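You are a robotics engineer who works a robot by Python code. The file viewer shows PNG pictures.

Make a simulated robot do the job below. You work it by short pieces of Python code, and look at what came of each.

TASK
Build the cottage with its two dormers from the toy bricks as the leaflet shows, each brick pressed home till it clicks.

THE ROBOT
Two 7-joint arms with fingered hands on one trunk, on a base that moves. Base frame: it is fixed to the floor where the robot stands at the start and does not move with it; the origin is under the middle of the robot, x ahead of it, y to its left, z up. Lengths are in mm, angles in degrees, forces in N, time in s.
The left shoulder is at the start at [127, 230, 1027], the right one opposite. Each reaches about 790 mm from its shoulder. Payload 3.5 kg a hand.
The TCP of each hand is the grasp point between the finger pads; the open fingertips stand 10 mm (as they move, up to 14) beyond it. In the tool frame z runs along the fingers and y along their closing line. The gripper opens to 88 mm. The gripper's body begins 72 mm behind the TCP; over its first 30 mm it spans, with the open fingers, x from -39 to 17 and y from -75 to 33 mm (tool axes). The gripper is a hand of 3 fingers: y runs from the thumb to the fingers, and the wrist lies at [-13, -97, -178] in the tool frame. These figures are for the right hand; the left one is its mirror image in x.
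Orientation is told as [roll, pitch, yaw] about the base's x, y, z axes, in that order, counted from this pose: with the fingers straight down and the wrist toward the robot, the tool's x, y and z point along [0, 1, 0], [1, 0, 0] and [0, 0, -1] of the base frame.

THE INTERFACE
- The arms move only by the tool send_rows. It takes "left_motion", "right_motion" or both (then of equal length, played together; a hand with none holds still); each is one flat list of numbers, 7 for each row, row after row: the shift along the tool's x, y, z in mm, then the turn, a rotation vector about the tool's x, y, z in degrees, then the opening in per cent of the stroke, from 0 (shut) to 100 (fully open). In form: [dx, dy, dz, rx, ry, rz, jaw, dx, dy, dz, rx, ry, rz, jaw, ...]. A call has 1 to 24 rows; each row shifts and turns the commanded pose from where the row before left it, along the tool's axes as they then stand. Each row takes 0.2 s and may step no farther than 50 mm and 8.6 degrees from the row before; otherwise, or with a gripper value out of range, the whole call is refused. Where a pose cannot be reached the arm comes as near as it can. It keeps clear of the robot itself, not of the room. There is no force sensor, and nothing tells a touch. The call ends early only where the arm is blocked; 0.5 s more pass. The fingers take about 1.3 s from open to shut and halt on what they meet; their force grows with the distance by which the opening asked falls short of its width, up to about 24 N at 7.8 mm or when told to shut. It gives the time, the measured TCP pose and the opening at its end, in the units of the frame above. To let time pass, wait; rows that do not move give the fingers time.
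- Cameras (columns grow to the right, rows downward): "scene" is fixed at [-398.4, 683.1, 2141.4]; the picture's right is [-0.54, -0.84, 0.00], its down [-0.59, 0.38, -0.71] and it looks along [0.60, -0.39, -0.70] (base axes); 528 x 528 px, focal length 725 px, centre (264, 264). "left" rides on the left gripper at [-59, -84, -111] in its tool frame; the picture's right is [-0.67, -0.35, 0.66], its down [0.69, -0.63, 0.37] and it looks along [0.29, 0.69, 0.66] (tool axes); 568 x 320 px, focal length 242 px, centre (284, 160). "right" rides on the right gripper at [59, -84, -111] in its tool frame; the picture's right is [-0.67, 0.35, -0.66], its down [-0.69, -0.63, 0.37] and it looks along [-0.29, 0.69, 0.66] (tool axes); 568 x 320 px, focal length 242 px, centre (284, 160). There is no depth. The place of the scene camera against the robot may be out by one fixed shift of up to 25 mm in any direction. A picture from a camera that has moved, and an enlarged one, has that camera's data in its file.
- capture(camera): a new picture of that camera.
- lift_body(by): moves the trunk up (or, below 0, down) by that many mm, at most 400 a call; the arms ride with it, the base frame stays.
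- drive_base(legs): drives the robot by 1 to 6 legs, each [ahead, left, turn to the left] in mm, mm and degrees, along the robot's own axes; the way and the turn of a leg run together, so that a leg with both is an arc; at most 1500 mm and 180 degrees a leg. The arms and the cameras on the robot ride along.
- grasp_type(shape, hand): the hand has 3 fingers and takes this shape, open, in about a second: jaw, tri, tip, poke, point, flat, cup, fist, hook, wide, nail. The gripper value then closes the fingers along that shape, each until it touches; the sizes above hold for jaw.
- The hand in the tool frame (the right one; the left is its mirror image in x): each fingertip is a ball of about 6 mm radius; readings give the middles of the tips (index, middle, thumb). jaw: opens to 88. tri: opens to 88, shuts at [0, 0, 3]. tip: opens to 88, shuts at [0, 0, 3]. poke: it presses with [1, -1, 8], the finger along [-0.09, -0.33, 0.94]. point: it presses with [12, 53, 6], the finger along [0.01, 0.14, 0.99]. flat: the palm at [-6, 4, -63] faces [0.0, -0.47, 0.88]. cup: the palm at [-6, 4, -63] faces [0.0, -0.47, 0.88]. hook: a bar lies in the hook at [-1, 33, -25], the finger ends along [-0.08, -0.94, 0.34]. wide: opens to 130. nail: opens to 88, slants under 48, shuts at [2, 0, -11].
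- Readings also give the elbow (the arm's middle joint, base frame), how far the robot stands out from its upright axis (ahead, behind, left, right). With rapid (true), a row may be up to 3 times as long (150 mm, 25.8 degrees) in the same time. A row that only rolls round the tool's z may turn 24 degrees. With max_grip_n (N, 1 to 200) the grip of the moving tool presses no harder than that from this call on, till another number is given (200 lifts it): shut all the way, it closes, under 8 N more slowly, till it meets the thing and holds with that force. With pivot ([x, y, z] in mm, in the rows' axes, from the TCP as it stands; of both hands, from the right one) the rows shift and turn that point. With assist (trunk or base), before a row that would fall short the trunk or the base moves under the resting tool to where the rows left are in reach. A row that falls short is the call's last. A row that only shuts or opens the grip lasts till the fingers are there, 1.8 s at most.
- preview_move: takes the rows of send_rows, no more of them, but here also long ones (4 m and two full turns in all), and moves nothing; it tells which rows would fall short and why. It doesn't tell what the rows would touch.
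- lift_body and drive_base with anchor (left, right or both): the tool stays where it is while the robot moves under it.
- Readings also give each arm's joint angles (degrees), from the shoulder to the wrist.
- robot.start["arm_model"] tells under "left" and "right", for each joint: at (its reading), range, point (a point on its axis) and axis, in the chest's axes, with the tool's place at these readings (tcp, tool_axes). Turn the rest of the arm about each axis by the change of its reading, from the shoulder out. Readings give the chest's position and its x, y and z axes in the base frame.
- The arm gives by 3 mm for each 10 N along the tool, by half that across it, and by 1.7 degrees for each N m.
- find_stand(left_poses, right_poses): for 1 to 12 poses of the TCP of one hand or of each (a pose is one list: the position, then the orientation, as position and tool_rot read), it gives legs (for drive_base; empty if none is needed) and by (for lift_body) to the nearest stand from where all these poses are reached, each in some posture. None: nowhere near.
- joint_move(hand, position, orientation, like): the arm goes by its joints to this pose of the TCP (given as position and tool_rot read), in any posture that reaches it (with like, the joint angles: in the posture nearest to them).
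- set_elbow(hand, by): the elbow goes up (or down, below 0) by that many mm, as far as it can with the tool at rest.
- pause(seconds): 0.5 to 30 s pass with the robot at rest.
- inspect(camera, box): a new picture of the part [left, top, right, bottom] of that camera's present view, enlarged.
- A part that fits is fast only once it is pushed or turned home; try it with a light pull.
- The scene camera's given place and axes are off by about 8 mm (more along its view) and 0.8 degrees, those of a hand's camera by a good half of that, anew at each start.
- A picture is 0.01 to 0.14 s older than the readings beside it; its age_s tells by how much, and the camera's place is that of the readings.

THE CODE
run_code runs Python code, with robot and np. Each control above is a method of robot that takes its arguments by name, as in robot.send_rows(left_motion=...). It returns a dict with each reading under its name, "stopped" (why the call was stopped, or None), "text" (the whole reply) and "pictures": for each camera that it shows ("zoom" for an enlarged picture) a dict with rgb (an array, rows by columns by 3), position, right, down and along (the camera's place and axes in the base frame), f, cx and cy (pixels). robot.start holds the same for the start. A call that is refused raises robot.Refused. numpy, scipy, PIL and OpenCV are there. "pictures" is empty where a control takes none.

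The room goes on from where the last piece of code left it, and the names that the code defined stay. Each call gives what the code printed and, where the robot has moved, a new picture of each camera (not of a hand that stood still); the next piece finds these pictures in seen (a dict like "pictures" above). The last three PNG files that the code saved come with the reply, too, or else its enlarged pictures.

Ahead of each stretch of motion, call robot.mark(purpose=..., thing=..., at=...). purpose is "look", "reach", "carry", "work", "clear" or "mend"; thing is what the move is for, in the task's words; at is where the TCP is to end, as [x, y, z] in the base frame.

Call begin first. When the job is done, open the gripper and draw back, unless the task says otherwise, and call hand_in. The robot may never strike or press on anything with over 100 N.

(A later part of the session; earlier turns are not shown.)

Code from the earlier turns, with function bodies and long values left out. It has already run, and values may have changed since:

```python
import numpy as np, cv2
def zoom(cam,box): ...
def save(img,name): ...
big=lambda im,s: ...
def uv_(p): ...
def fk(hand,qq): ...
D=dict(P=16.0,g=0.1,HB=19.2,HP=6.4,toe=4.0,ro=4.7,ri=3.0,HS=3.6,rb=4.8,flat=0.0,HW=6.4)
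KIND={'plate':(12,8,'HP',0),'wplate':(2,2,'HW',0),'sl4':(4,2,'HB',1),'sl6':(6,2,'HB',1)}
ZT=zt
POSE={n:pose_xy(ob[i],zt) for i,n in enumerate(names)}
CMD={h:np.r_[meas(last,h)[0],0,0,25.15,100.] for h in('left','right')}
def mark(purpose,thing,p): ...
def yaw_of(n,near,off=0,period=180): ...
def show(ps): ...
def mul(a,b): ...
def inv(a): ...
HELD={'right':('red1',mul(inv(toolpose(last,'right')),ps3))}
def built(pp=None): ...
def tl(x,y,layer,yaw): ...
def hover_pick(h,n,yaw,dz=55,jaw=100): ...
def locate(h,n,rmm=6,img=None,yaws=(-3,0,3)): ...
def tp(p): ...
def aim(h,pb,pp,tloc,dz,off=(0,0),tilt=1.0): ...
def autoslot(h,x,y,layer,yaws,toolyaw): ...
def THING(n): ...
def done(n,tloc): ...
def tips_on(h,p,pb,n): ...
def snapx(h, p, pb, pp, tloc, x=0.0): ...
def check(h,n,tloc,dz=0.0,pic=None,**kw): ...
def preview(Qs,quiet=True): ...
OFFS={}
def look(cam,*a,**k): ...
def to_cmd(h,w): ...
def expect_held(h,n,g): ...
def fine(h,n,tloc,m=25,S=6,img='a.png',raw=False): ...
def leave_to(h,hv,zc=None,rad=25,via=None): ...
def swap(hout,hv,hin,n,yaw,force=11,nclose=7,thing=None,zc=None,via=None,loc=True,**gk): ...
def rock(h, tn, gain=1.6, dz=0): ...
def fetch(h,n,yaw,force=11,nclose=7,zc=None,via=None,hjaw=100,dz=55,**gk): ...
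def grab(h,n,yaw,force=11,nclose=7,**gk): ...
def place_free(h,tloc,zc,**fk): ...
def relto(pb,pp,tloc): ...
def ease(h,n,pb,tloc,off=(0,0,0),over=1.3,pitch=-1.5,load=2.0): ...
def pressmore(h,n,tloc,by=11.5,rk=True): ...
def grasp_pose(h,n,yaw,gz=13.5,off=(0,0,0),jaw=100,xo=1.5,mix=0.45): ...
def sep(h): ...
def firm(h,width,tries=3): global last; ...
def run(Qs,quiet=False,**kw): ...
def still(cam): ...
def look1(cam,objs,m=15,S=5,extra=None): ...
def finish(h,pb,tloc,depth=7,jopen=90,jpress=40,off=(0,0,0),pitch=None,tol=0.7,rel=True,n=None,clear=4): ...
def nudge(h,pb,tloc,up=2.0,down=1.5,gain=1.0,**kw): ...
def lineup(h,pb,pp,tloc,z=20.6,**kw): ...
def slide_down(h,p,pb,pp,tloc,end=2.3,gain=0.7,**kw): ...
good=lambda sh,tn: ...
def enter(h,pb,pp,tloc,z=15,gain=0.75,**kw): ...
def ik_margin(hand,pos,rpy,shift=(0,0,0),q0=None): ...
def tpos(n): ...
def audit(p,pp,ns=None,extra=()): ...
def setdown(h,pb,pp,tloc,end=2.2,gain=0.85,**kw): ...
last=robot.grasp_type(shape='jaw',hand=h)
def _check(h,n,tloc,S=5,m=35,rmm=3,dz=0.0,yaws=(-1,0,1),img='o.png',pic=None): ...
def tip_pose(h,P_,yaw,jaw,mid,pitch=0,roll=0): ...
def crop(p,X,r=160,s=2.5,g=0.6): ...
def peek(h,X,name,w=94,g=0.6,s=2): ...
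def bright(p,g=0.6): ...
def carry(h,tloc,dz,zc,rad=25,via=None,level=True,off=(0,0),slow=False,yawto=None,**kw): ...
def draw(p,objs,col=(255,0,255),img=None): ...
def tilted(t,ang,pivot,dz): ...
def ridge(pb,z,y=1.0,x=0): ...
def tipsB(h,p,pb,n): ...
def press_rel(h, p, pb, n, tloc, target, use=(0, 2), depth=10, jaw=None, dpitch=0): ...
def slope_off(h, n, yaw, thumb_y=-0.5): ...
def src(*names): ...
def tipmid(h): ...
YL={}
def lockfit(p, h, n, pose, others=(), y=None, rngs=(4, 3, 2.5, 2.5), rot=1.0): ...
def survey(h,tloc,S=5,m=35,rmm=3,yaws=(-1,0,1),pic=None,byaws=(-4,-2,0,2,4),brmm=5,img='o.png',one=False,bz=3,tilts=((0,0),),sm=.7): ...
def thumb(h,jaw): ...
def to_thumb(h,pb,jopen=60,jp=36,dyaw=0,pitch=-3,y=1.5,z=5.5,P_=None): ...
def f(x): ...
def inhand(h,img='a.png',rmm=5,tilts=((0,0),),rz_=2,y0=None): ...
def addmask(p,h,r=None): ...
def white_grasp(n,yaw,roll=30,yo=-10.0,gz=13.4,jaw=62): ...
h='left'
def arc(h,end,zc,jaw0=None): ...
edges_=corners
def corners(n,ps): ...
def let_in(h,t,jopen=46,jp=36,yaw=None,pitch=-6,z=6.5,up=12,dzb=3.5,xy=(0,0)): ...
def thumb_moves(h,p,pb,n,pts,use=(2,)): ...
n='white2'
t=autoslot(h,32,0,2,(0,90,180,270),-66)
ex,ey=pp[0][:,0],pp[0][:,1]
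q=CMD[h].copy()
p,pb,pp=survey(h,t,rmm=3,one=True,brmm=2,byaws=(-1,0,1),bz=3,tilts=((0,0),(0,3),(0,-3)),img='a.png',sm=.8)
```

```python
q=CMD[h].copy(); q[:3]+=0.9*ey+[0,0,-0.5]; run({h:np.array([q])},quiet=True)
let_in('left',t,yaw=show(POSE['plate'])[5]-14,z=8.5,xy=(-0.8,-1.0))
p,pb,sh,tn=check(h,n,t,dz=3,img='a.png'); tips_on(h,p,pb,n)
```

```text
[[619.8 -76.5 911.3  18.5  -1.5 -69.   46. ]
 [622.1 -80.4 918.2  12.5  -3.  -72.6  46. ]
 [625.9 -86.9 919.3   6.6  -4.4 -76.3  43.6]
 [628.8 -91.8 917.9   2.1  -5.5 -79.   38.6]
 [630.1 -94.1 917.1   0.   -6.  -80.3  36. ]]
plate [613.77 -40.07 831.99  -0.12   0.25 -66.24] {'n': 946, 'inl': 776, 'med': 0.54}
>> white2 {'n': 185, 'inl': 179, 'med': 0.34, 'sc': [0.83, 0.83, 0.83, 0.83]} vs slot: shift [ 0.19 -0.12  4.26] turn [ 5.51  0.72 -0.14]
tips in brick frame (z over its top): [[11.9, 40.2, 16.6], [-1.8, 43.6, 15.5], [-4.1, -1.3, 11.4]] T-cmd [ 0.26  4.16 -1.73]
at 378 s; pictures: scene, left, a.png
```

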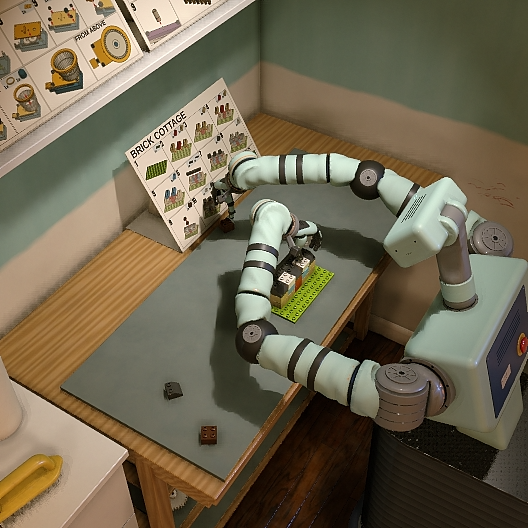

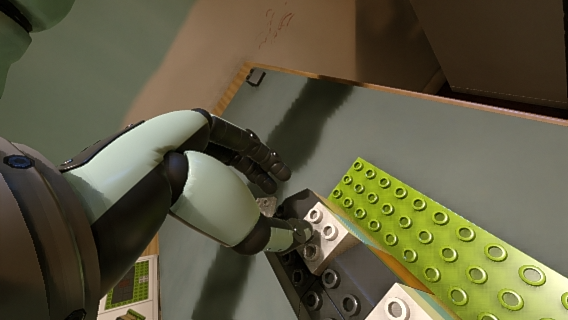

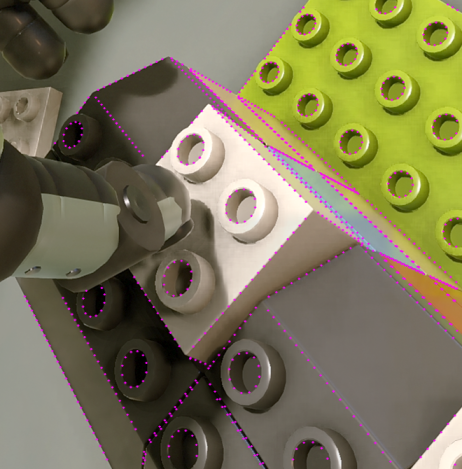

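```python
def tips_seat(h,p,n,t):
    seat=mul(POSE['plate'],(np.eye(3),t[1])); M_=mul(inv(seat),tp(p)); return np.array([M_[0]@x+M_[1] for x in last[h+'_fingertips']])-[0,0,D[KIND[n][2]]]
def tip_go(h,p,n,t,pts,use=(2,),**d):
    tb=tips_seat(h,p,n,t)[list(use)].mean(0)
    run({h:np.array([CMD[h]+np.r_[POSE['plate'][0]@(np.array(q,float)-tb),0,0,0,0] for q in pts])},quiet=True)
print(tips_seat(h,p,n,t).round(1))
mark('work',THING(n),CMD[h]-[0,0,16,0,0,0,0])
tip_go(h,p,n,t,[(-0.3,1.3,12.5),(-0.3,1.6,8.0)])
p,pb,sh,tn=check(h,n,t,dz=3,img='a.png'); print(tips_seat(h,p,n,t).round(1),tp(p)[1]-CMD[h][:3])
```

```text
[[ 40.8 -15.5  19. ]
 [ 44.3  -1.7  19.2]
 [ -0.8   1.   15.9]]
plate [610.91 -38.57 833.52  -0.07   0.29 -66.26] {'n': 854, 'inl': 697, 'med': 0.52}
>> white2 {'n': 175, 'inl': 166, 'med': 0.32, 'sc': [0.86, 0.85, 0.85, 0.85]} vs slot: shift [ 0.14 -0.09  3.06] turn [ 1.8   0.35 -0.03]
[[ 41.1 -15.4  12.6]
 [ 44.6  -1.7  12.7]
 [ -0.5   1.    9.6]] [-3.21  5.48  1.28]
at 379 s; pictures: scene, left, a.png
```

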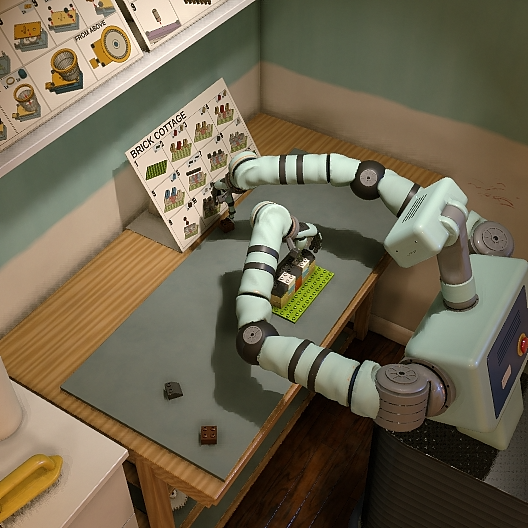

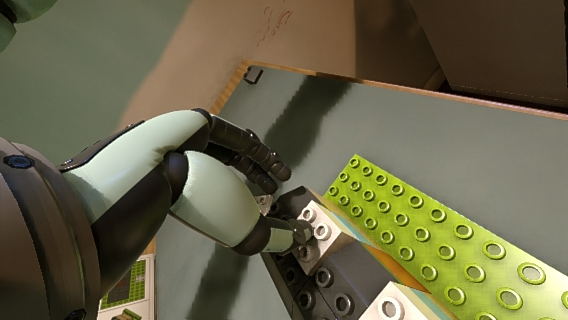

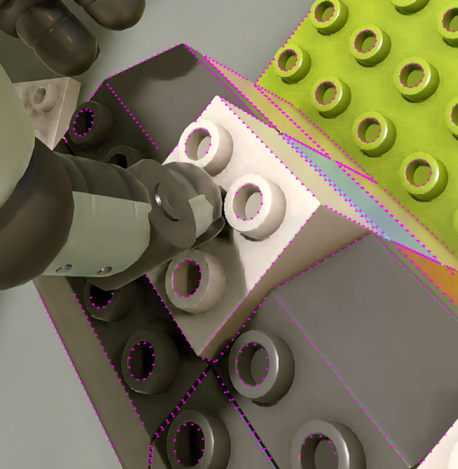

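```python
run({h:np.array([CMD[h]-[0,0,z,0,0,0,0] for z in(3.2,6.2,9.0)])})
p,pb,sh,tn=check(h,n,t,dz=0.5,img='a.png'); print(tips_seat(h,p,n,t).round(1),tp(p)[1]-CMD[h][:3])
X=mul(POSE['plate'],tl(24,-16,2,0))[1]; peek('left',X,'b.png')
```

```text
left t=379.8 pos[629.8 -91.3 909.5] rot[  0.2  -5.4 -80.4] d[-1.    2.96  9.3 ] [ 0.2  0.6 -0.1] w=31.9 tips[[-5.0, 22.5, 3.4], [9.2, 22.5, 3.3], [0.9, -21.3, 2.3]] elbow(uv)[445.  -3.] 986.4
plate [611.87 -39.47 833.47  -0.04   0.2  -66.35] {'n': 966, 'inl': 781, 'med': 0.55}
>> white2 {'n': 173, 'inl': 167, 'med': 0.45, 'sc': [0.83, 0.83, 0.83, 0.83]} vs slot: shift [ 0.2  -0.08 -0.15] turn [ 0.26  0.06 -0.05]
[[ 40.4 -15.3   9.4]
 [ 43.9  -1.6   9.6]
 [ -0.5   1.1   6.3]] [-2.59  5.35  7.3 ]
at 380 s; pictures: scene, left, a.png, b.png
```

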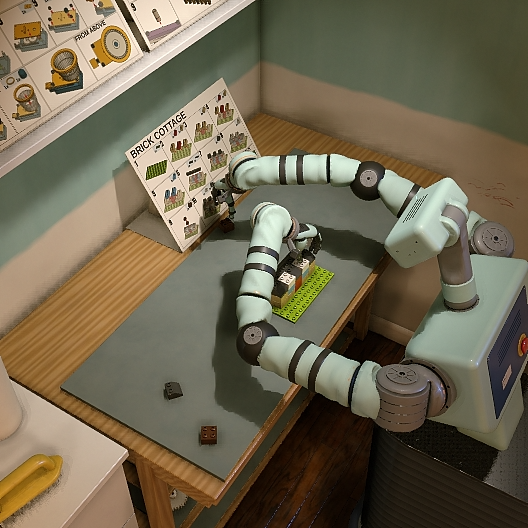

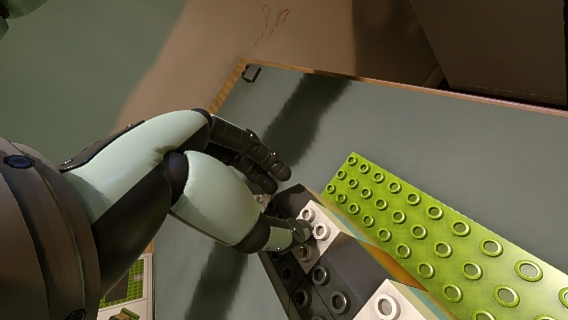

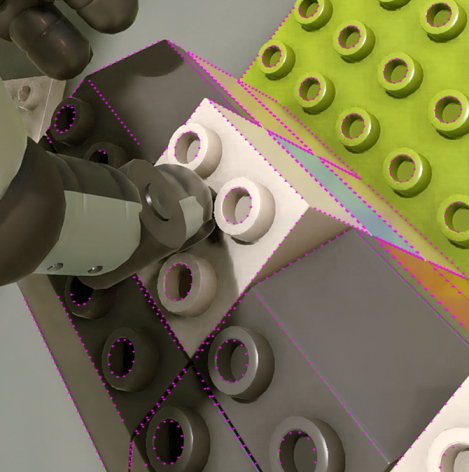

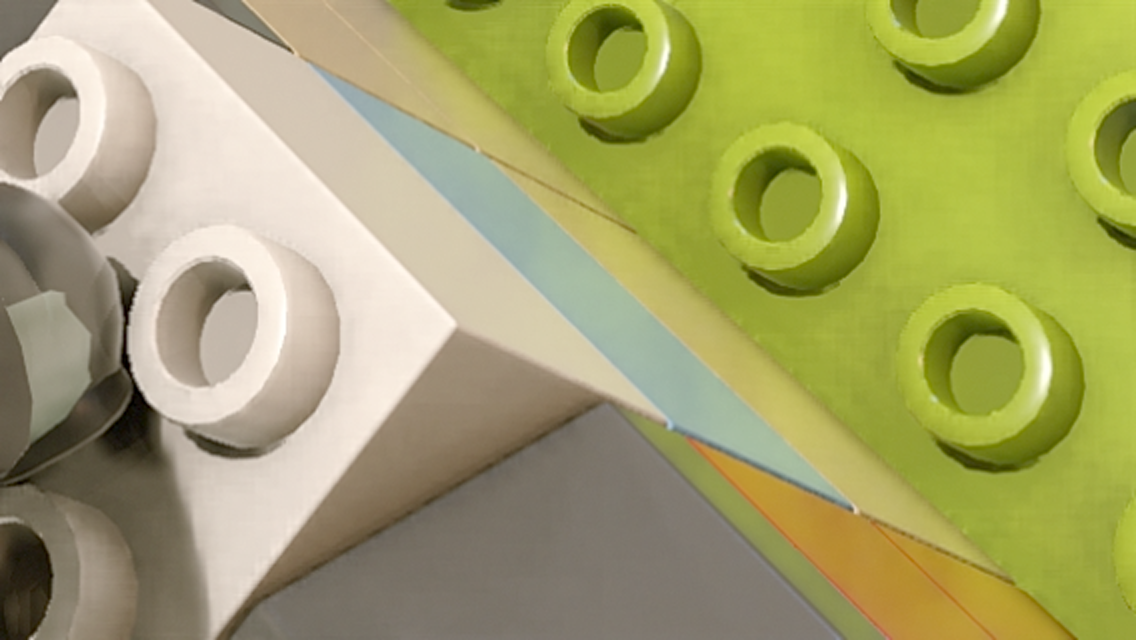

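```python
done('white2',t); OFFS['left']=np.array([1.8,-3.5,1.0])
hv=hover_pick('left','brown2',yaw_of('brown2',-31,period=90),jaw=62,dz=55); print(ik_margin('left',hv[:3]-[0,0,55],hv[3:6])[:3])
locate('right','brown1',img='b.png')
swap('left',hv,'right','brown1',0,force=11,nclose=5,loc=False,zc=ZT+112,gz=12.5,jaw=62,xo=1.5)
```

```text
(np.float64(0.0018267889599200644), np.float64(29.933046826829695), 5)
brown1 was [894.87 -18.67 832.68   0.     0.   -89.71] seen [894.3  -18.61 831.09   0.     0.   -89.44] {'n': 220, 'inl': 166, 'med': 0.62}
14 rows: every row is in reach
left t=383.8 pos[359.6 345.8 903.1] rot[  0.3   0.  -31.3] d[-1.08  0.76  1.42] [ 0.3   0.   -0.06] w=53.1 tips[[-6.1, 33.1, 2.8], [10.7, 33.6, 2.4], [-0.7, -33.5, 2.6]] elbow(uv)[142. 261.] 1133.2
right t=383.8 pos[893.7 -16.6 844.4] rot[-0.2  0.4  0.9] d[-3.37  5.01 -2.82] [-0.2   0.4   0.34] w=26.8 tips[[4.0, 16.8, 2.8], [-9.9, 17.0, 3.7], [-0.3, -22.7, 1.9]] elbow(uv)[ 442. -478.] 1078.3
free [  -1.12   -1.87   10.54 -179.84   -0.55 -179.11] {'n': 164, 'inl': 148, 'med': 0.42, 'sc': [0.76, 0.76, 0.76, 0.76]}
brown1 [890.15 -18.6  834.33  -0.93   0.09 -90.26] {'n': 150, 'inl': 119, 'med': 0.55, 'sc': 0.61} in hand [  -0.7    -3.02    9.39  179.49   -0.21 -178.73]
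tips in brick frame (z over its top): [[-5.2, 19.6, -11.9], [8.7, 20.2, -12.8], [0.0, -19.8, -11.4]] T-cmd [-3.86  3.77 -3.52]
at 384 s; pictures: scene, right, left, b.png, a.png
```

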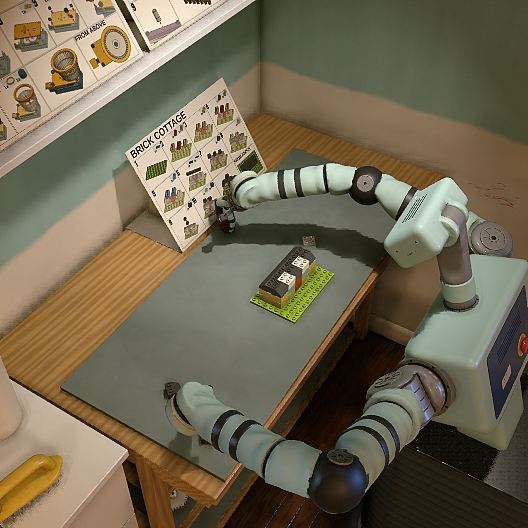

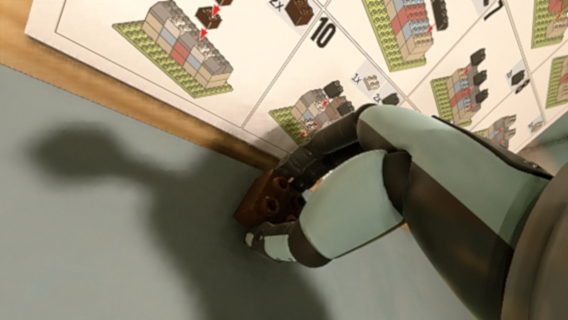

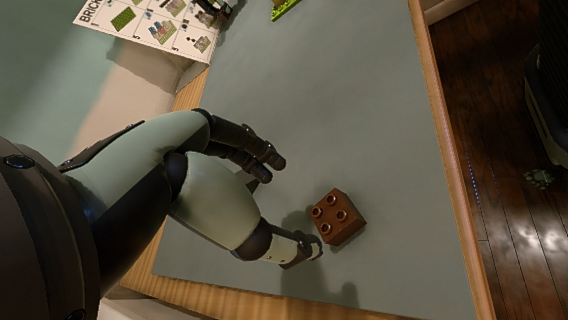

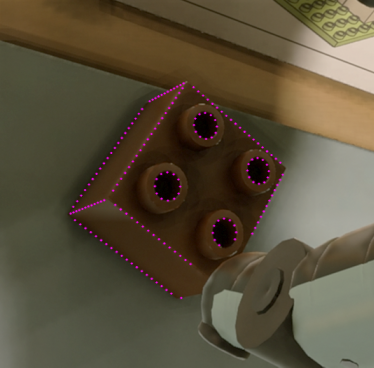

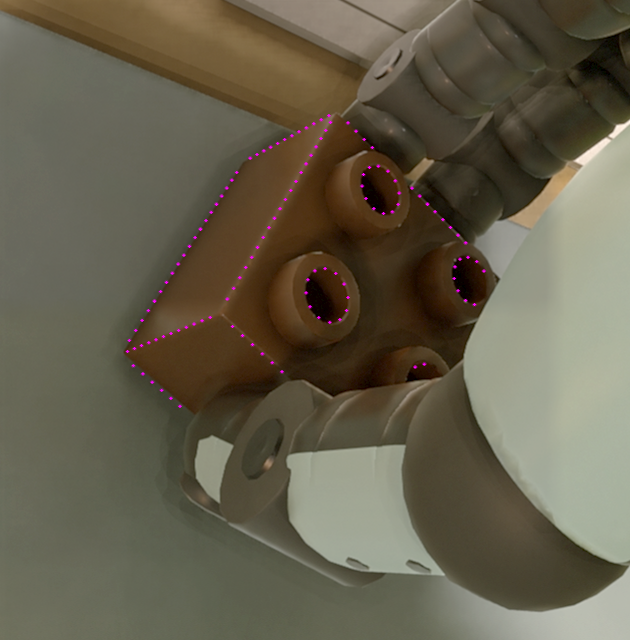

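```python
p,ps=inhand('right',y0=0.95,img=None)
z=zoom('right',[125,0,305,101]); save(big(z['rgb'],2),'a.png')
z=zoom('scene',[232,146,268,186]); save(big(z['rgb'],2),'b.png')
```

```text
free [  -1.13   -1.85   10.55 -179.79   -0.55 -179.1 ] {'n': 169, 'inl': 147, 'med': 0.45, 'sc': [0.74, 0.74, 0.74, 0.74]}
brown1 [891.22 -18.98 833.26  -0.28   0.43 -89.92] {'n': 168, 'inl': 146, 'med': 0.45, 'sc': 0.75} in hand [  -1.09   -1.94   10.46 -179.86   -0.55 -179.07]
tips in brick frame (z over its top): [[-5.5, 18.7, -11.1], [8.4, 19.1, -11.9], [-0.5, -20.7, -10.1]] T-cmd [-3.86  3.77 -3.52]
at 384 s; pictures: a.png, b.png
```

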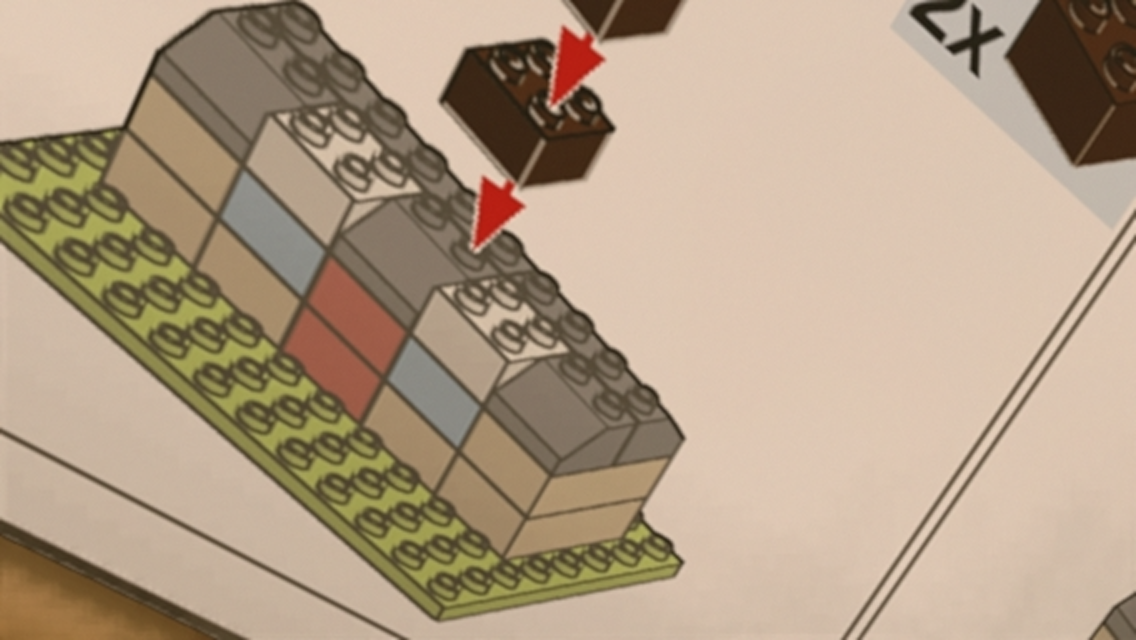

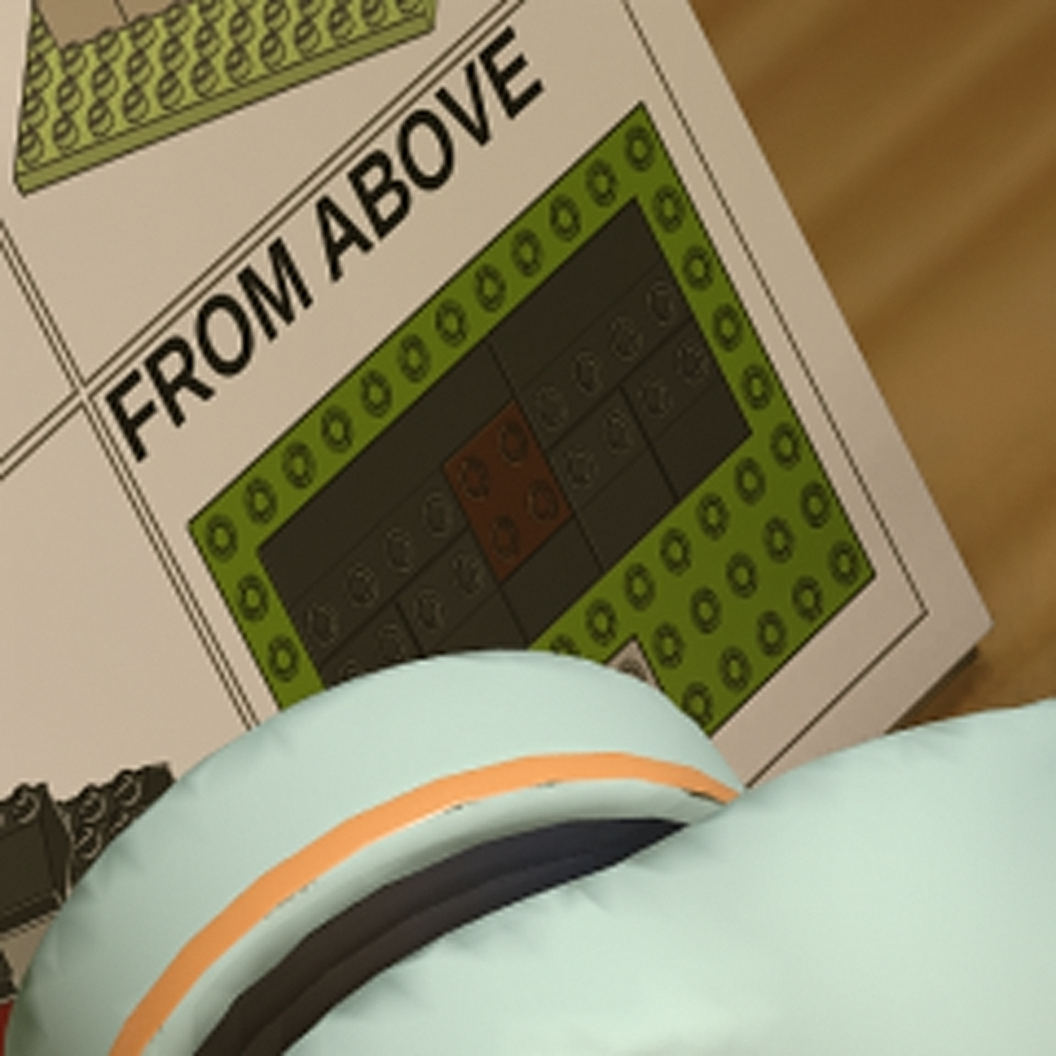

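```python
h='right'; n='brown1'
t=autoslot(h,0,16,3,(0,90,180,270),24); print(show(t))
p,pb,pp=carry(h,t,12,ZT+108,yawto=24,img='a.png',sm=1); edges_(pb,pp,t)
```

```text
[ 0.   16.   64.04  0.    0.    0.  ]
10 rows: every row is in reach
right t=386.3 pos[623.9 -28.6 920.4] rot[ 0.4  0.1 24.5] d[-4.44  5.15 -0.29] [ 0.4   0.1  -0.08] w=25.5 tips[[4.5, 16.9, 2.6], [-9.9, 17.0, 3.7], [-0.7, -22.5, 3.1]] elbow(uv)[ 355. -548.] 1225.0
free [ -1.57  -2.2   10.76 179.07   0.8  179.25] 0.73 [0.69, 0.69]
brown1 {'n': 170, 'inl': 138, 'med': 0.66, 'sc': 0.69} in hand [ -1.72  -1.84  11.09 179.39   0.79 179.13]
plate [613.09 -40.55 833.4    0.03   0.13 -66.11] {'n': 626, 'inl': 465, 'med': 0.63} T-cmd [-4.35  4.32 -1.09]
>> vs slot: shift [-4.22 -3.38 11.06] turn [-1.01 -0.69  1.63]
[[-19.57, -19.62, 11.16], [-20.02, -3.83, 10.88], [-20.46, 11.96, 10.59]]
[[12.02, -18.72, 11.53], [11.57, -2.92, 11.25], [11.12, 12.87, 10.96]]
at 386 s; pictures: scene, right, a.png
```

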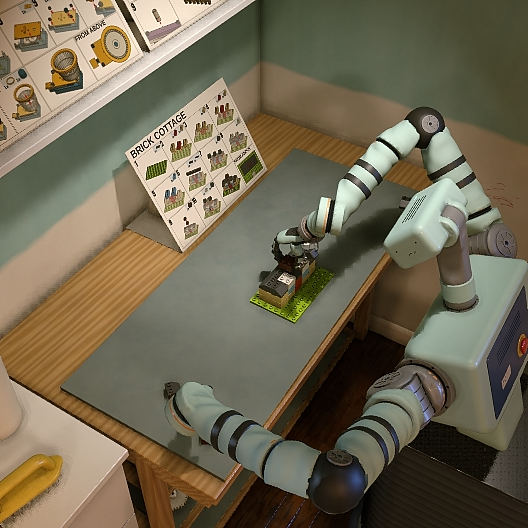

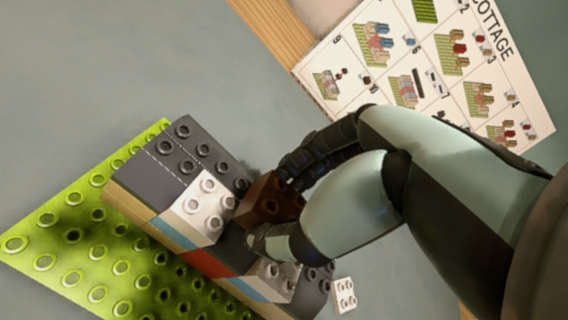

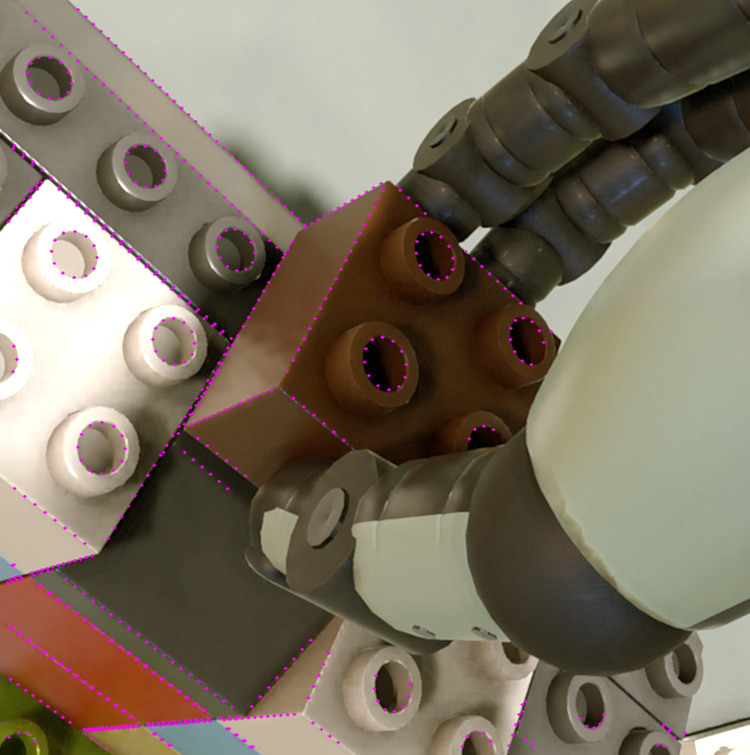

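```python
YL[h]=0.65; pb,i=lockfit(p,h,n,pb,built(pp)); HELD[h]=(n,mul(inv(tp(p)),pb))
mark('carry',THING(n),aim(h,pb,pp,t,3))
run({h:np.array([aim(h,pb,pp,t,z,off=o,tilt=0.6) for z,o in((9.3,(-1.4,-1.1)),(7.3,(-0.2,-0.2)),(6.0,(-0.1,-0.1)))])},quiet=True)
p,pb,pp=survey(h,t,rmm=3,one=True,brmm=2,byaws=(-1,0,1),bz=2,img='a.png',sm=.8); sh,tn=relto(pb,pp,t)
```

```text
free [ -1.26  -2.33  10.34 178.99   0.99 179.93] 0.76 [0.68, 0.68]
brown1 {'n': 171, 'inl': 141, 'med': 0.7, 'sc': 0.68} in hand [ -1.59  -1.59  11.13 179.04   0.79 179.72]
plate [614.11 -40.27 833.44   0.01   0.29 -66.05] {'n': 599, 'inl': 451, 'med': 0.65} T-cmd [-1.43  4.2  -1.66]
>> vs slot: shift [0.87 1.99 5.08] turn [-0.71 -0.43 -0.35]
at 388 s; pictures: scene, right, a.png
```

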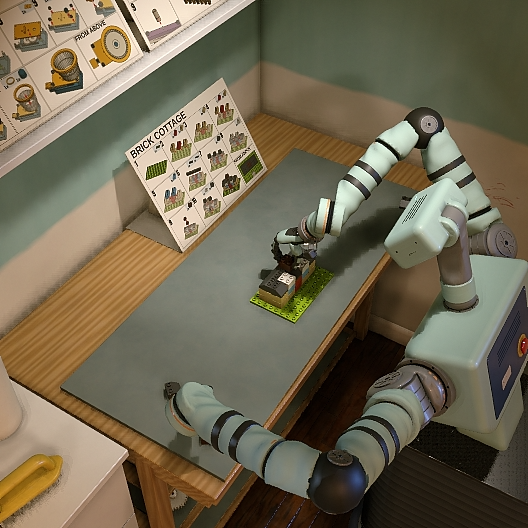

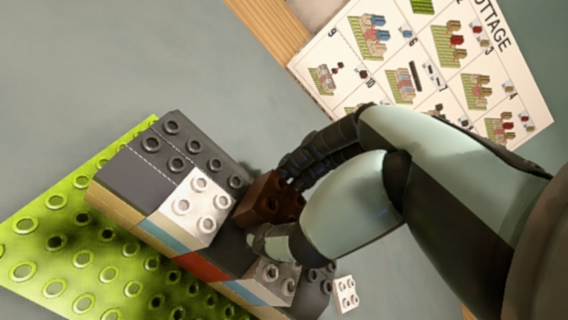

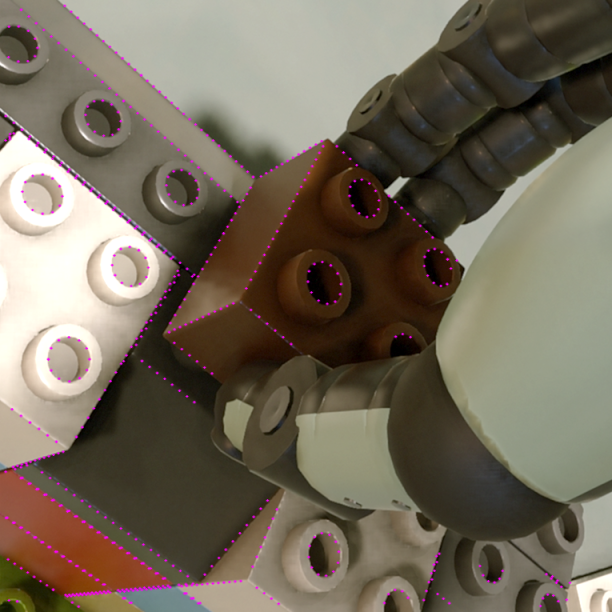

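```python
YL.pop(h); p,pb,pp=survey(h,t,rmm=2,pic=p,brmm=2,byaws=(-1,0,1),bz=2,img=None)
run({h:np.array([aim(h,pb,pp,t,z,off=(0.1,0.15),tilt=0.3) for z in(5.6,4.6,2.6)])},quiet=True)
p,pb,pp=survey(h,t,rmm=3,one=True,brmm=2,byaws=(-1,0,1),bz=2,img='a.png',sm=.8); sh,tn=relto(pb,pp,t)
```

```text
brown1 {'n': 171, 'inl': 146, 'med': 0.44, 'sc': [0.76, 0.76, 0.76, 0.76]} in hand [ -1.26  -2.33  10.34 178.99   0.99 179.93]
plate [614.09 -40.26 833.45   0.     0.3  -66.04] {'n': 597, 'inl': 449, 'med': 0.65} T-cmd [-1.43  4.2  -1.66]
>> vs slot: shift [0.54 1.25 5.86] turn [-0.76 -0.64 -0.57]
brown1 {'n': 170, 'inl': 141, 'med': 0.41, 'sc': [0.74, 0.74, 0.74, 0.74]} in hand [ -0.87  -2.29   9.86 178.82   0.59 179.94]
plate [611.13 -40.81 834.18   0.04   0.21 -66.1 ] {'n': 508, 'inl': 397, 'med': 0.52} T-cmd [-3.13  3.35  0.21]
>> vs slot: shift [0.57 1.29 4.2 ] turn [-0.57  0.11  0.03]
at 389 s; pictures: scene, a.png
```

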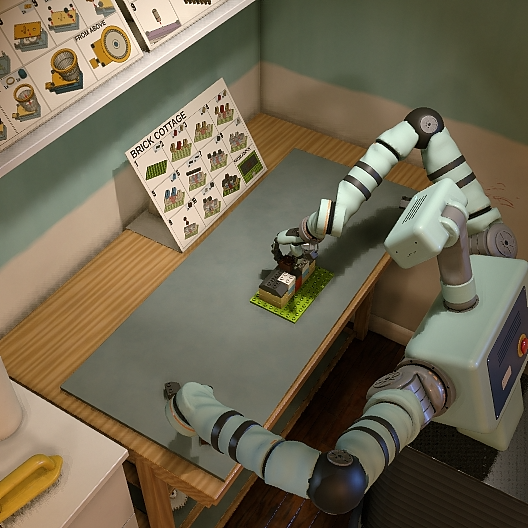

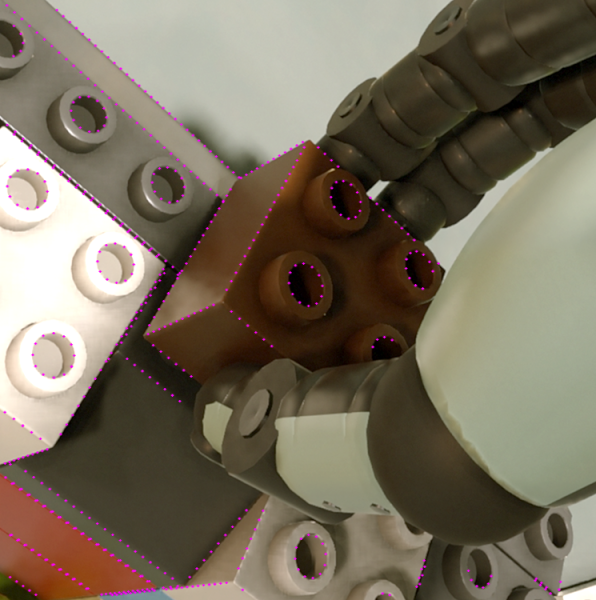

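```python
ex,ey=pp[0][:,0],pp[0][:,1]
q=CMD[h].copy(); q[:3]+=-0.6*ex-1.4*ey+[0,0,0.9]
run({h:np.array([q])},quiet=True)
p,pb,pp=survey(h,t,rmm=3,one=True,brmm=2,byaws=(-1,0,1),bz=2,img='a.png',sm=.7); sh,tn=relto(pb,pp,t)
```

```text
brown1 {'n': 168, 'inl': 147, 'med': 0.46, 'sc': [0.75, 0.75, 0.75, 0.74]} in hand [  -1.11   -2.39   10.2   178.81    1.01 -179.81]
plate [612.99 -41.36 834.22   0.2    0.03 -66.2 ] {'n': 578, 'inl': 422, 'med': 0.57} T-cmd [-1.21  2.95 -0.25]
>> vs slot: shift [0.29 0.11 4.22] turn [-0.71 -0.22 -0.24]
at 389 s; pictures: scene, a.png
```

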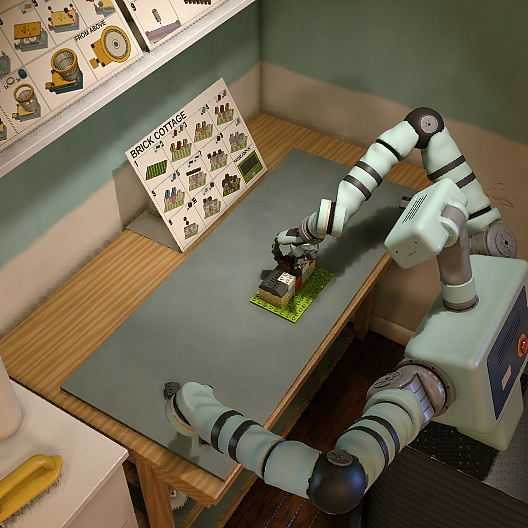

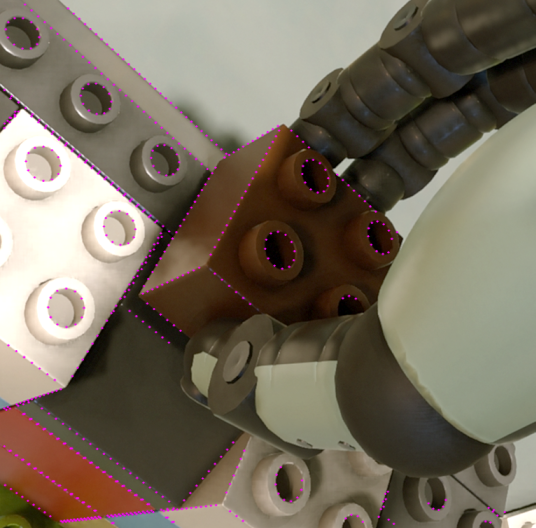

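```python
OFFS['right'][2]=1.5
to_thumb(h,pb,jopen=55,jp=32,dyaw=0,pitch=-3,P_=pb[1]+[0,0,D['HB']+6+6.0])
p,pb,sh,tn=check(h,n,t,dz=3,img='a.png'); print(tips_seat(h,p,n,t).round(1),tp(p)[1]-CMD[h][:3])
```

```text
plate [612.84 -40.72 832.53   0.07   0.11 -66.16] {'n': 540, 'inl': 445, 'med': 0.52}
>> brown1 {'n': 200, 'inl': 169, 'med': 0.52, 'sc': [0.74, 0.74, 0.74, 0.74]} vs slot: shift [0.1  0.16 3.08] turn [-1.07  0.67 -0.08]
[[-4.2 40.3 16.3]
 [10.1 42.4 17.2]
 [ 0.5 -2.9 14.8]] [-1.82  3.29 -2.1 ]
at 392 s; pictures: scene, right, a.png
```

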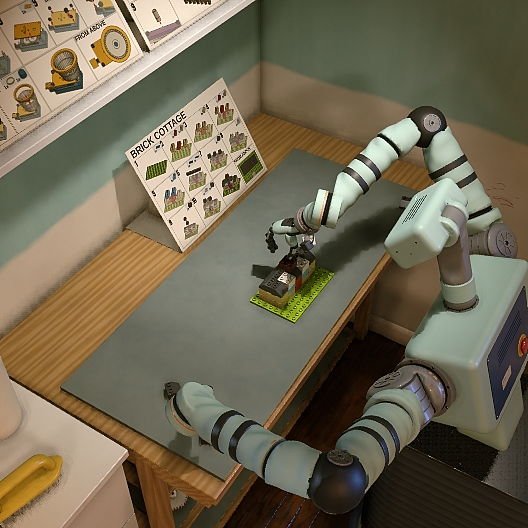

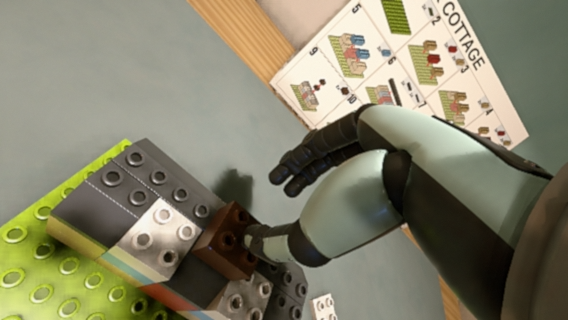

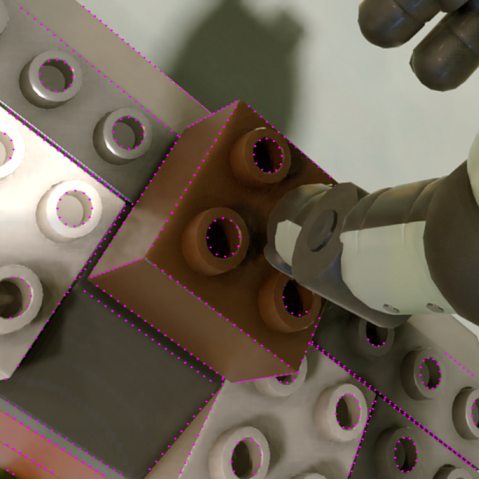

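```python
mark('work',THING(n),CMD[h]-[0,0,17,0,0,0,0])
tip_go(h,p,n,t,[(0.2,-0.8,12.8),(0,-0.6,9),(0,-0.6,5),(0,-0.6,1.3),(0,-0.6,-2.0)])
p,pb,sh,tn=check(h,n,t,dz=0.5,img='a.png'); print(tips_seat(h,p,n,t).round(1),tp(p)[1]-CMD[h][:3])
X=mul(POSE['plate'],tl(-16,6,3,0))[1]; peek(h,X,'b.png')
```

```text
plate [613.3  -39.98 833.22   0.29   0.08 -66.13] {'n': 545, 'inl': 447, 'med': 0.53}
>> brown1 {'n': 154, 'inl': 119, 'med': 0.39, 'sc': [0.75, 0.75, 0.75, 0.75]} vs slot: shift [ 0.39  0.54 -1.1 ] turn [-0.51  0.02 -0.18]
[[-4.4 41.1  6.1]
 [ 9.1 42.1  6.5]
 [ 0.3  3.5  5.4]] [-2.77  3.8   4.58]
at 393 s; pictures: scene, right, a.png, b.png
```

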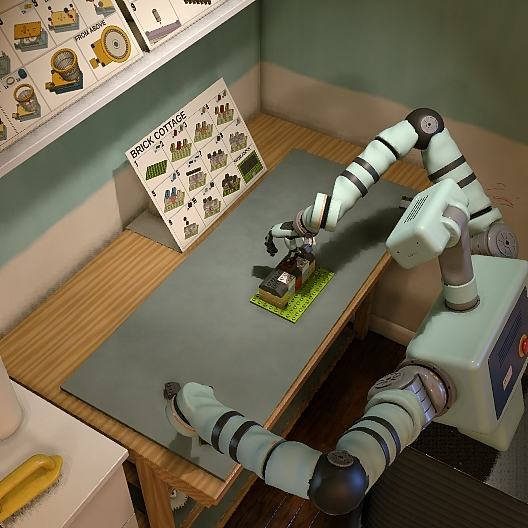

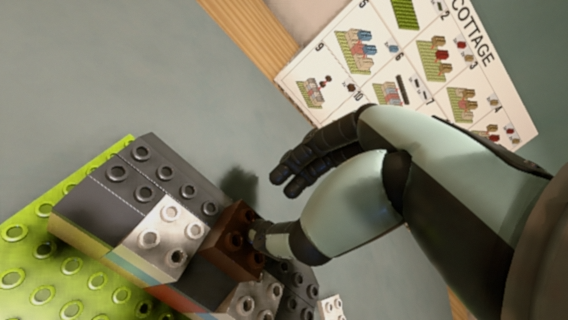

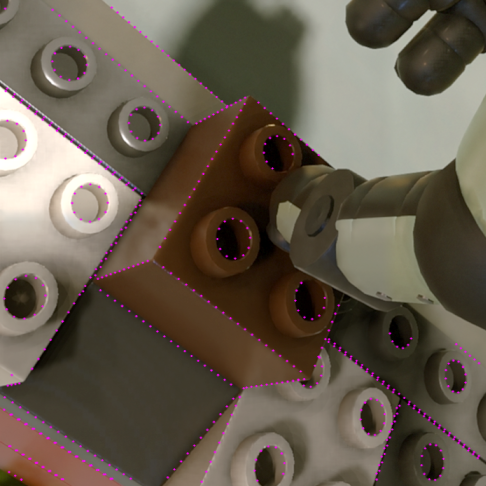

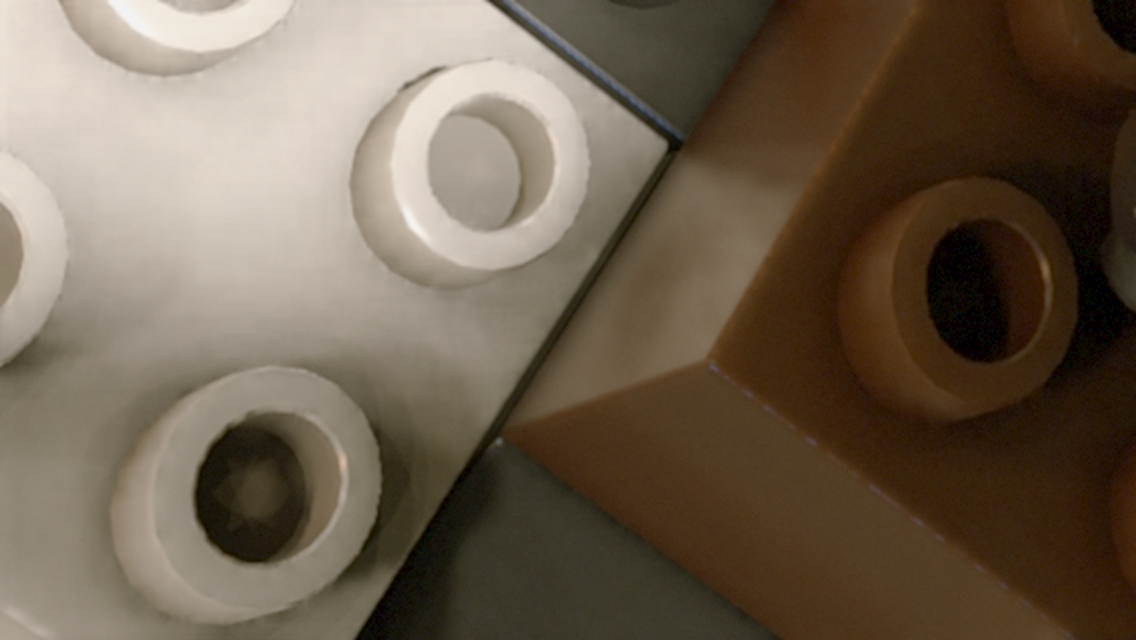

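```python
done('brown1',t); OFFS['right']=np.array([1.0,-3.5,1.8])
def slope_grasp(h,n,yaw,roll=15,yo=-7.3,gz=11.6,jaw=62):
    g=grasp_pose(h,n,yaw,gz=gz,xo=-yo,jaw=jaw); g[3]=roll if h=='left' else -roll; return g
yw=yaw_of('s1',36,period=90); g1=slope_grasp('right','s1',yw); hv=g1.copy(); hv[2]+=52; print(hv,ik_margin('right',g1[:3],g1[3:6])[:3])
for via in(None,(540,-520),(570,-520),(600,-540)):
    Q=leave_to('right',hv,zc=ZT+128,via=via); print(via,len(Q),min(ik_margin('right',q[:3],q[3:6])[1] for q in Q[::2])); preview({'right':np.vstack([Q,g1])})
locate('left','brown2',img='a.png')
```

```text
[ 698.58 -482.1   897.95  -15.      0.     35.96   62.  ] (np.float64(0.0463201856748265), np.float64(11.385647675376674), 2)
None 13 8.801952927795298
14 rows: every row is in reach
(540, -520) 13 8.801952927795298
14 rows: every row is in reach
(570, -520) 13 8.801952927795298
14 rows: every row is in reach
(600, -540) 13 8.801952927795298
14 rows: every row is in reach
brown2 was [360.68 345.04 832.68   0.     0.   -31.24] seen [361.08 342.5  833.03   0.     0.   -31.47] {'n': 269, 'inl': 259, 'med': 0.27}
at 393 s; pictures: scene, a.png
```

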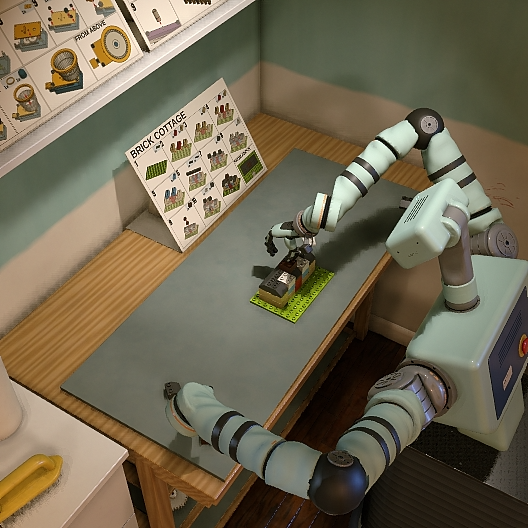

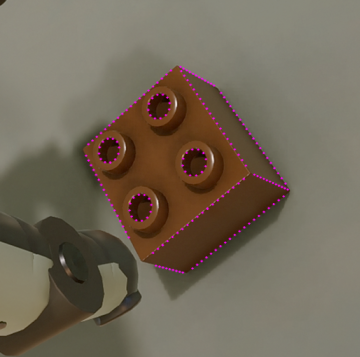

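```python
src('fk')
Cp=np.array(last['chest position']); Ca=np.array(last['chest axes']).T
Q=leave_to('right',hv,zc=ZT+128,via=(540,-520)); q0=None
for q in list(Q[::2])+[g1]:
    r_=ik_margin('right',q[:3],q[3:6],q0=q0); q0=r_[3]; e=fk('right',q0)[2]; e=Cp+Ca@np.array(e if np.ndim(e)==1 else e[3]); print(q.round(0),np.round(uv_(e[:2])),round(e[2]),q0.round(0))
print(last['right_joint angles'],last['right_elbow'])
```

```text
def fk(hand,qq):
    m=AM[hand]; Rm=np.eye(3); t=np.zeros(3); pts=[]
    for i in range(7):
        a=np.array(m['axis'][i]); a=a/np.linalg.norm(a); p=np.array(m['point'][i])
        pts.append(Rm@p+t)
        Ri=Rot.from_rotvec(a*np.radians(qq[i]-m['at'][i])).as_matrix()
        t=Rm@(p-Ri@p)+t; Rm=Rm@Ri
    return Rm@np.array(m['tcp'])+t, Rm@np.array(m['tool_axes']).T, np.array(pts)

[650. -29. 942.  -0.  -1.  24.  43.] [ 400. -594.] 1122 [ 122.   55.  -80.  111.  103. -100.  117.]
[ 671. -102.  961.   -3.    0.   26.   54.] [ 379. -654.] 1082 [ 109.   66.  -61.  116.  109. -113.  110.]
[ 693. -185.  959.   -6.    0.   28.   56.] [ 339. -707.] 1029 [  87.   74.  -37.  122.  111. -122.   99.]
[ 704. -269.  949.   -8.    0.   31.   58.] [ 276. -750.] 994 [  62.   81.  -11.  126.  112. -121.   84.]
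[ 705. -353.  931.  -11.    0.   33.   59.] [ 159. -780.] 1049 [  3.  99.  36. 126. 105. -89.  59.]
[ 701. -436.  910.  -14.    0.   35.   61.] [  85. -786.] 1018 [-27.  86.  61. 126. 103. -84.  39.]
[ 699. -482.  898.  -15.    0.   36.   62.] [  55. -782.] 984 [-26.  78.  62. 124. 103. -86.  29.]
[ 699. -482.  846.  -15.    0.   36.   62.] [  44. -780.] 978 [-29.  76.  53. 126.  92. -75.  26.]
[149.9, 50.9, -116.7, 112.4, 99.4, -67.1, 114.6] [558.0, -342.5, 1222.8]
at 393 s; pictures: none, as the robot has not moved
```

```python
swap('right',hv,'left','brown2',-31,force=11,nclose=5,loc=False,zc=ZT+128,via=(540,-520),gz=12.5,jaw=62,xo=1.5)
```

```text
13 rows: every row is in reach
right t=397.0 pos[ 698.1 -475.9  896.3] rot[-14.6   0.4  36.2] d[-0.48  6.2  -1.65] [0.4  0.4  0.24] w=52.8 tips[[4.6, 31.6, 2.5], [-10.2, 33.2, 3.2], [0.5, -34.2, 2.1]] elbow(uv)[  46. -763.] 1013.6
left t=397.0 pos[361.  341.6 845.8] rot[  0.3   0.  -31.3] d[-0.76  1.38  0.45] [0.3  0.   0.17] w=25.8 tips[[-5.5, 17.8, 2.7], [8.7, 17.9, 3.1], [-0.2, -21.5, 2.9]] elbow(uv)[157. 267.] 1119.1
free [  1.54   0.68  12.21 179.92  -0.03  89.35] {'n': 174, 'inl': 166, 'med': 0.42, 'sc': [0.84, 0.84, 0.84, 0.84]}
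brown2 [359.96 343.22 834.35   0.4    0.77 -30.47] {'n': 166, 'inl': 148, 'med': 0.47, 'sc': 0.76} in hand [   1.08   -0.45   11.13 -179.89   -0.62   89.07]
tips in brick frame (z over its top): [[18.0, -6.9, -10.1], [18.4, 7.3, -10.5], [-21.2, -0.9, -10.7]] T-cmd [-1.98  1.79  0.12]
at 397 s; pictures: scene, right, left, a.png
```

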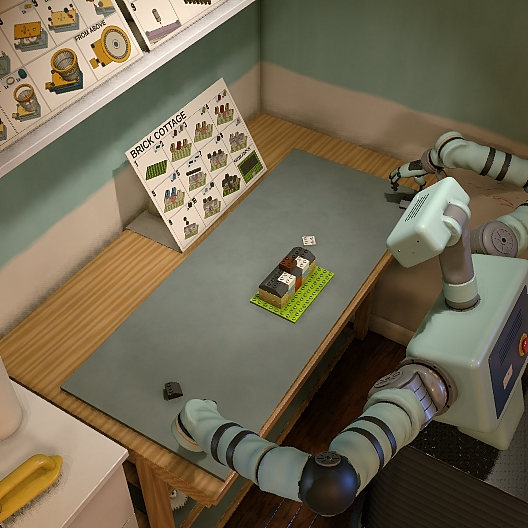

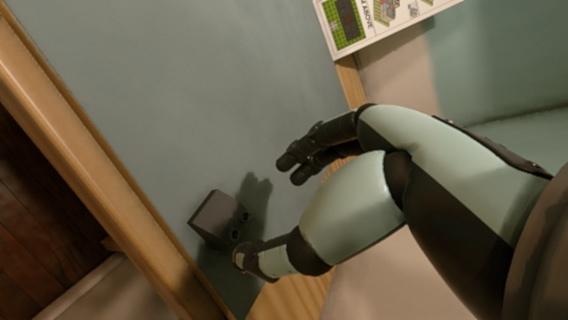

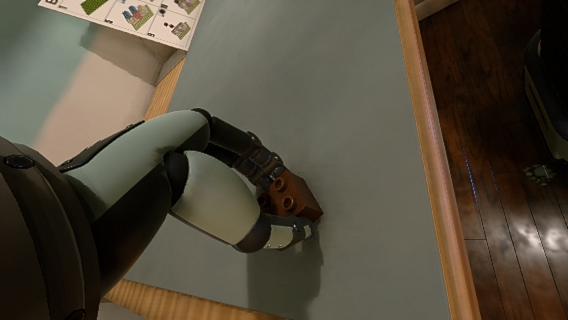

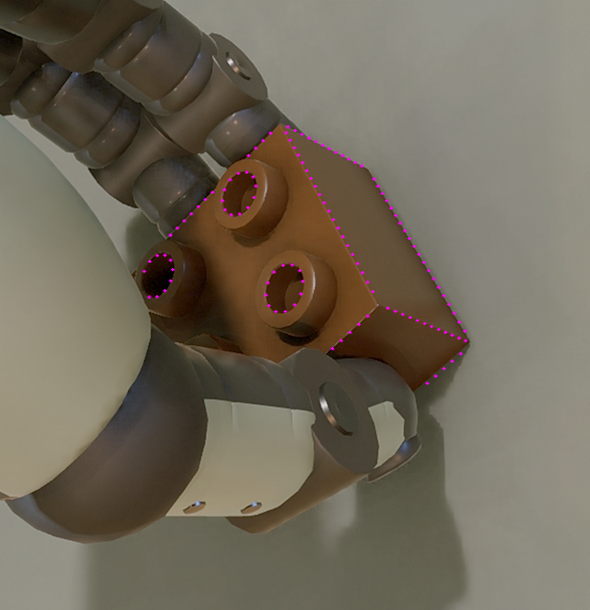

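```python
h='left'; n='brown2'; p,ps=inhand(h,y0=2.45,img=None); YL.pop(h)
t=autoslot(h,0,16,4,(0,90,180,270),-66); print(show(t))
p,pb,pp=carry(h,t,12,ZT+125,yawto=-66,img='a.png',sm=1); edges_(pb,pp,t)
```

```text
free [  1.53   0.67  12.18 179.93  -0.03  89.37] {'n': 177, 'inl': 170, 'med': 0.38, 'sc': [0.84, 0.84, 0.84, 0.84]}
brown2 [361.11 343.04 833.33   0.22   0.19 -30.77] {'n': 177, 'inl': 170, 'med': 0.38, 'sc': 0.84} in hand [  1.52   0.63  12.15 179.94  -0.05  89.36]
tips in brick frame (z over its top): [[17.1, -7.2, -9.2], [17.3, 7.0, -9.6], [-22.2, -1.5, -9.5]] T-cmd [-1.98  1.79  0.12]
[ 0.   16.   83.24  0.    0.    0.  ]
14 rows: every row is in reach
left t=400.7 pos[627.8 -32.9 939.5] rot[  0.   -0.1 -66.6] d[ 0.51  2.62 -0.27] [ 0.   -0.1   0.16] w=25.9 tips[[-5.5, 17.8, 2.7], [10.2, 18.4, 2.8], [0.1, -20.9, 2.4]] elbow(uv)[441.  45.] 1032.8
brown2 {'n': 157, 'inl': 145, 'med': 0.4, 'sc': [0.78, 0.78, 0.78, 0.78]} in hand [   1.93    0.27   11.9  -179.53   -0.62   88.25]
plate [611.99 -40.04 832.99   0.15   0.2  -66.19] {'n': 1170, 'inl': 1008, 'med': 0.54} T-cmd [-1.51  4.59 -0.93]
>> vs slot: shift [-2.8   2.48 10.65] turn [0.33 0.41 1.37]
[[-18.22, -13.69, 10.67], [-18.6, 2.1, 10.76], [-18.97, 17.9, 10.86]]
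[[13.37, -12.94, 10.45], [13.0, 2.85, 10.54], [12.62, 18.65, 10.63]]
at 401 s; pictures: scene, left, a.png
```

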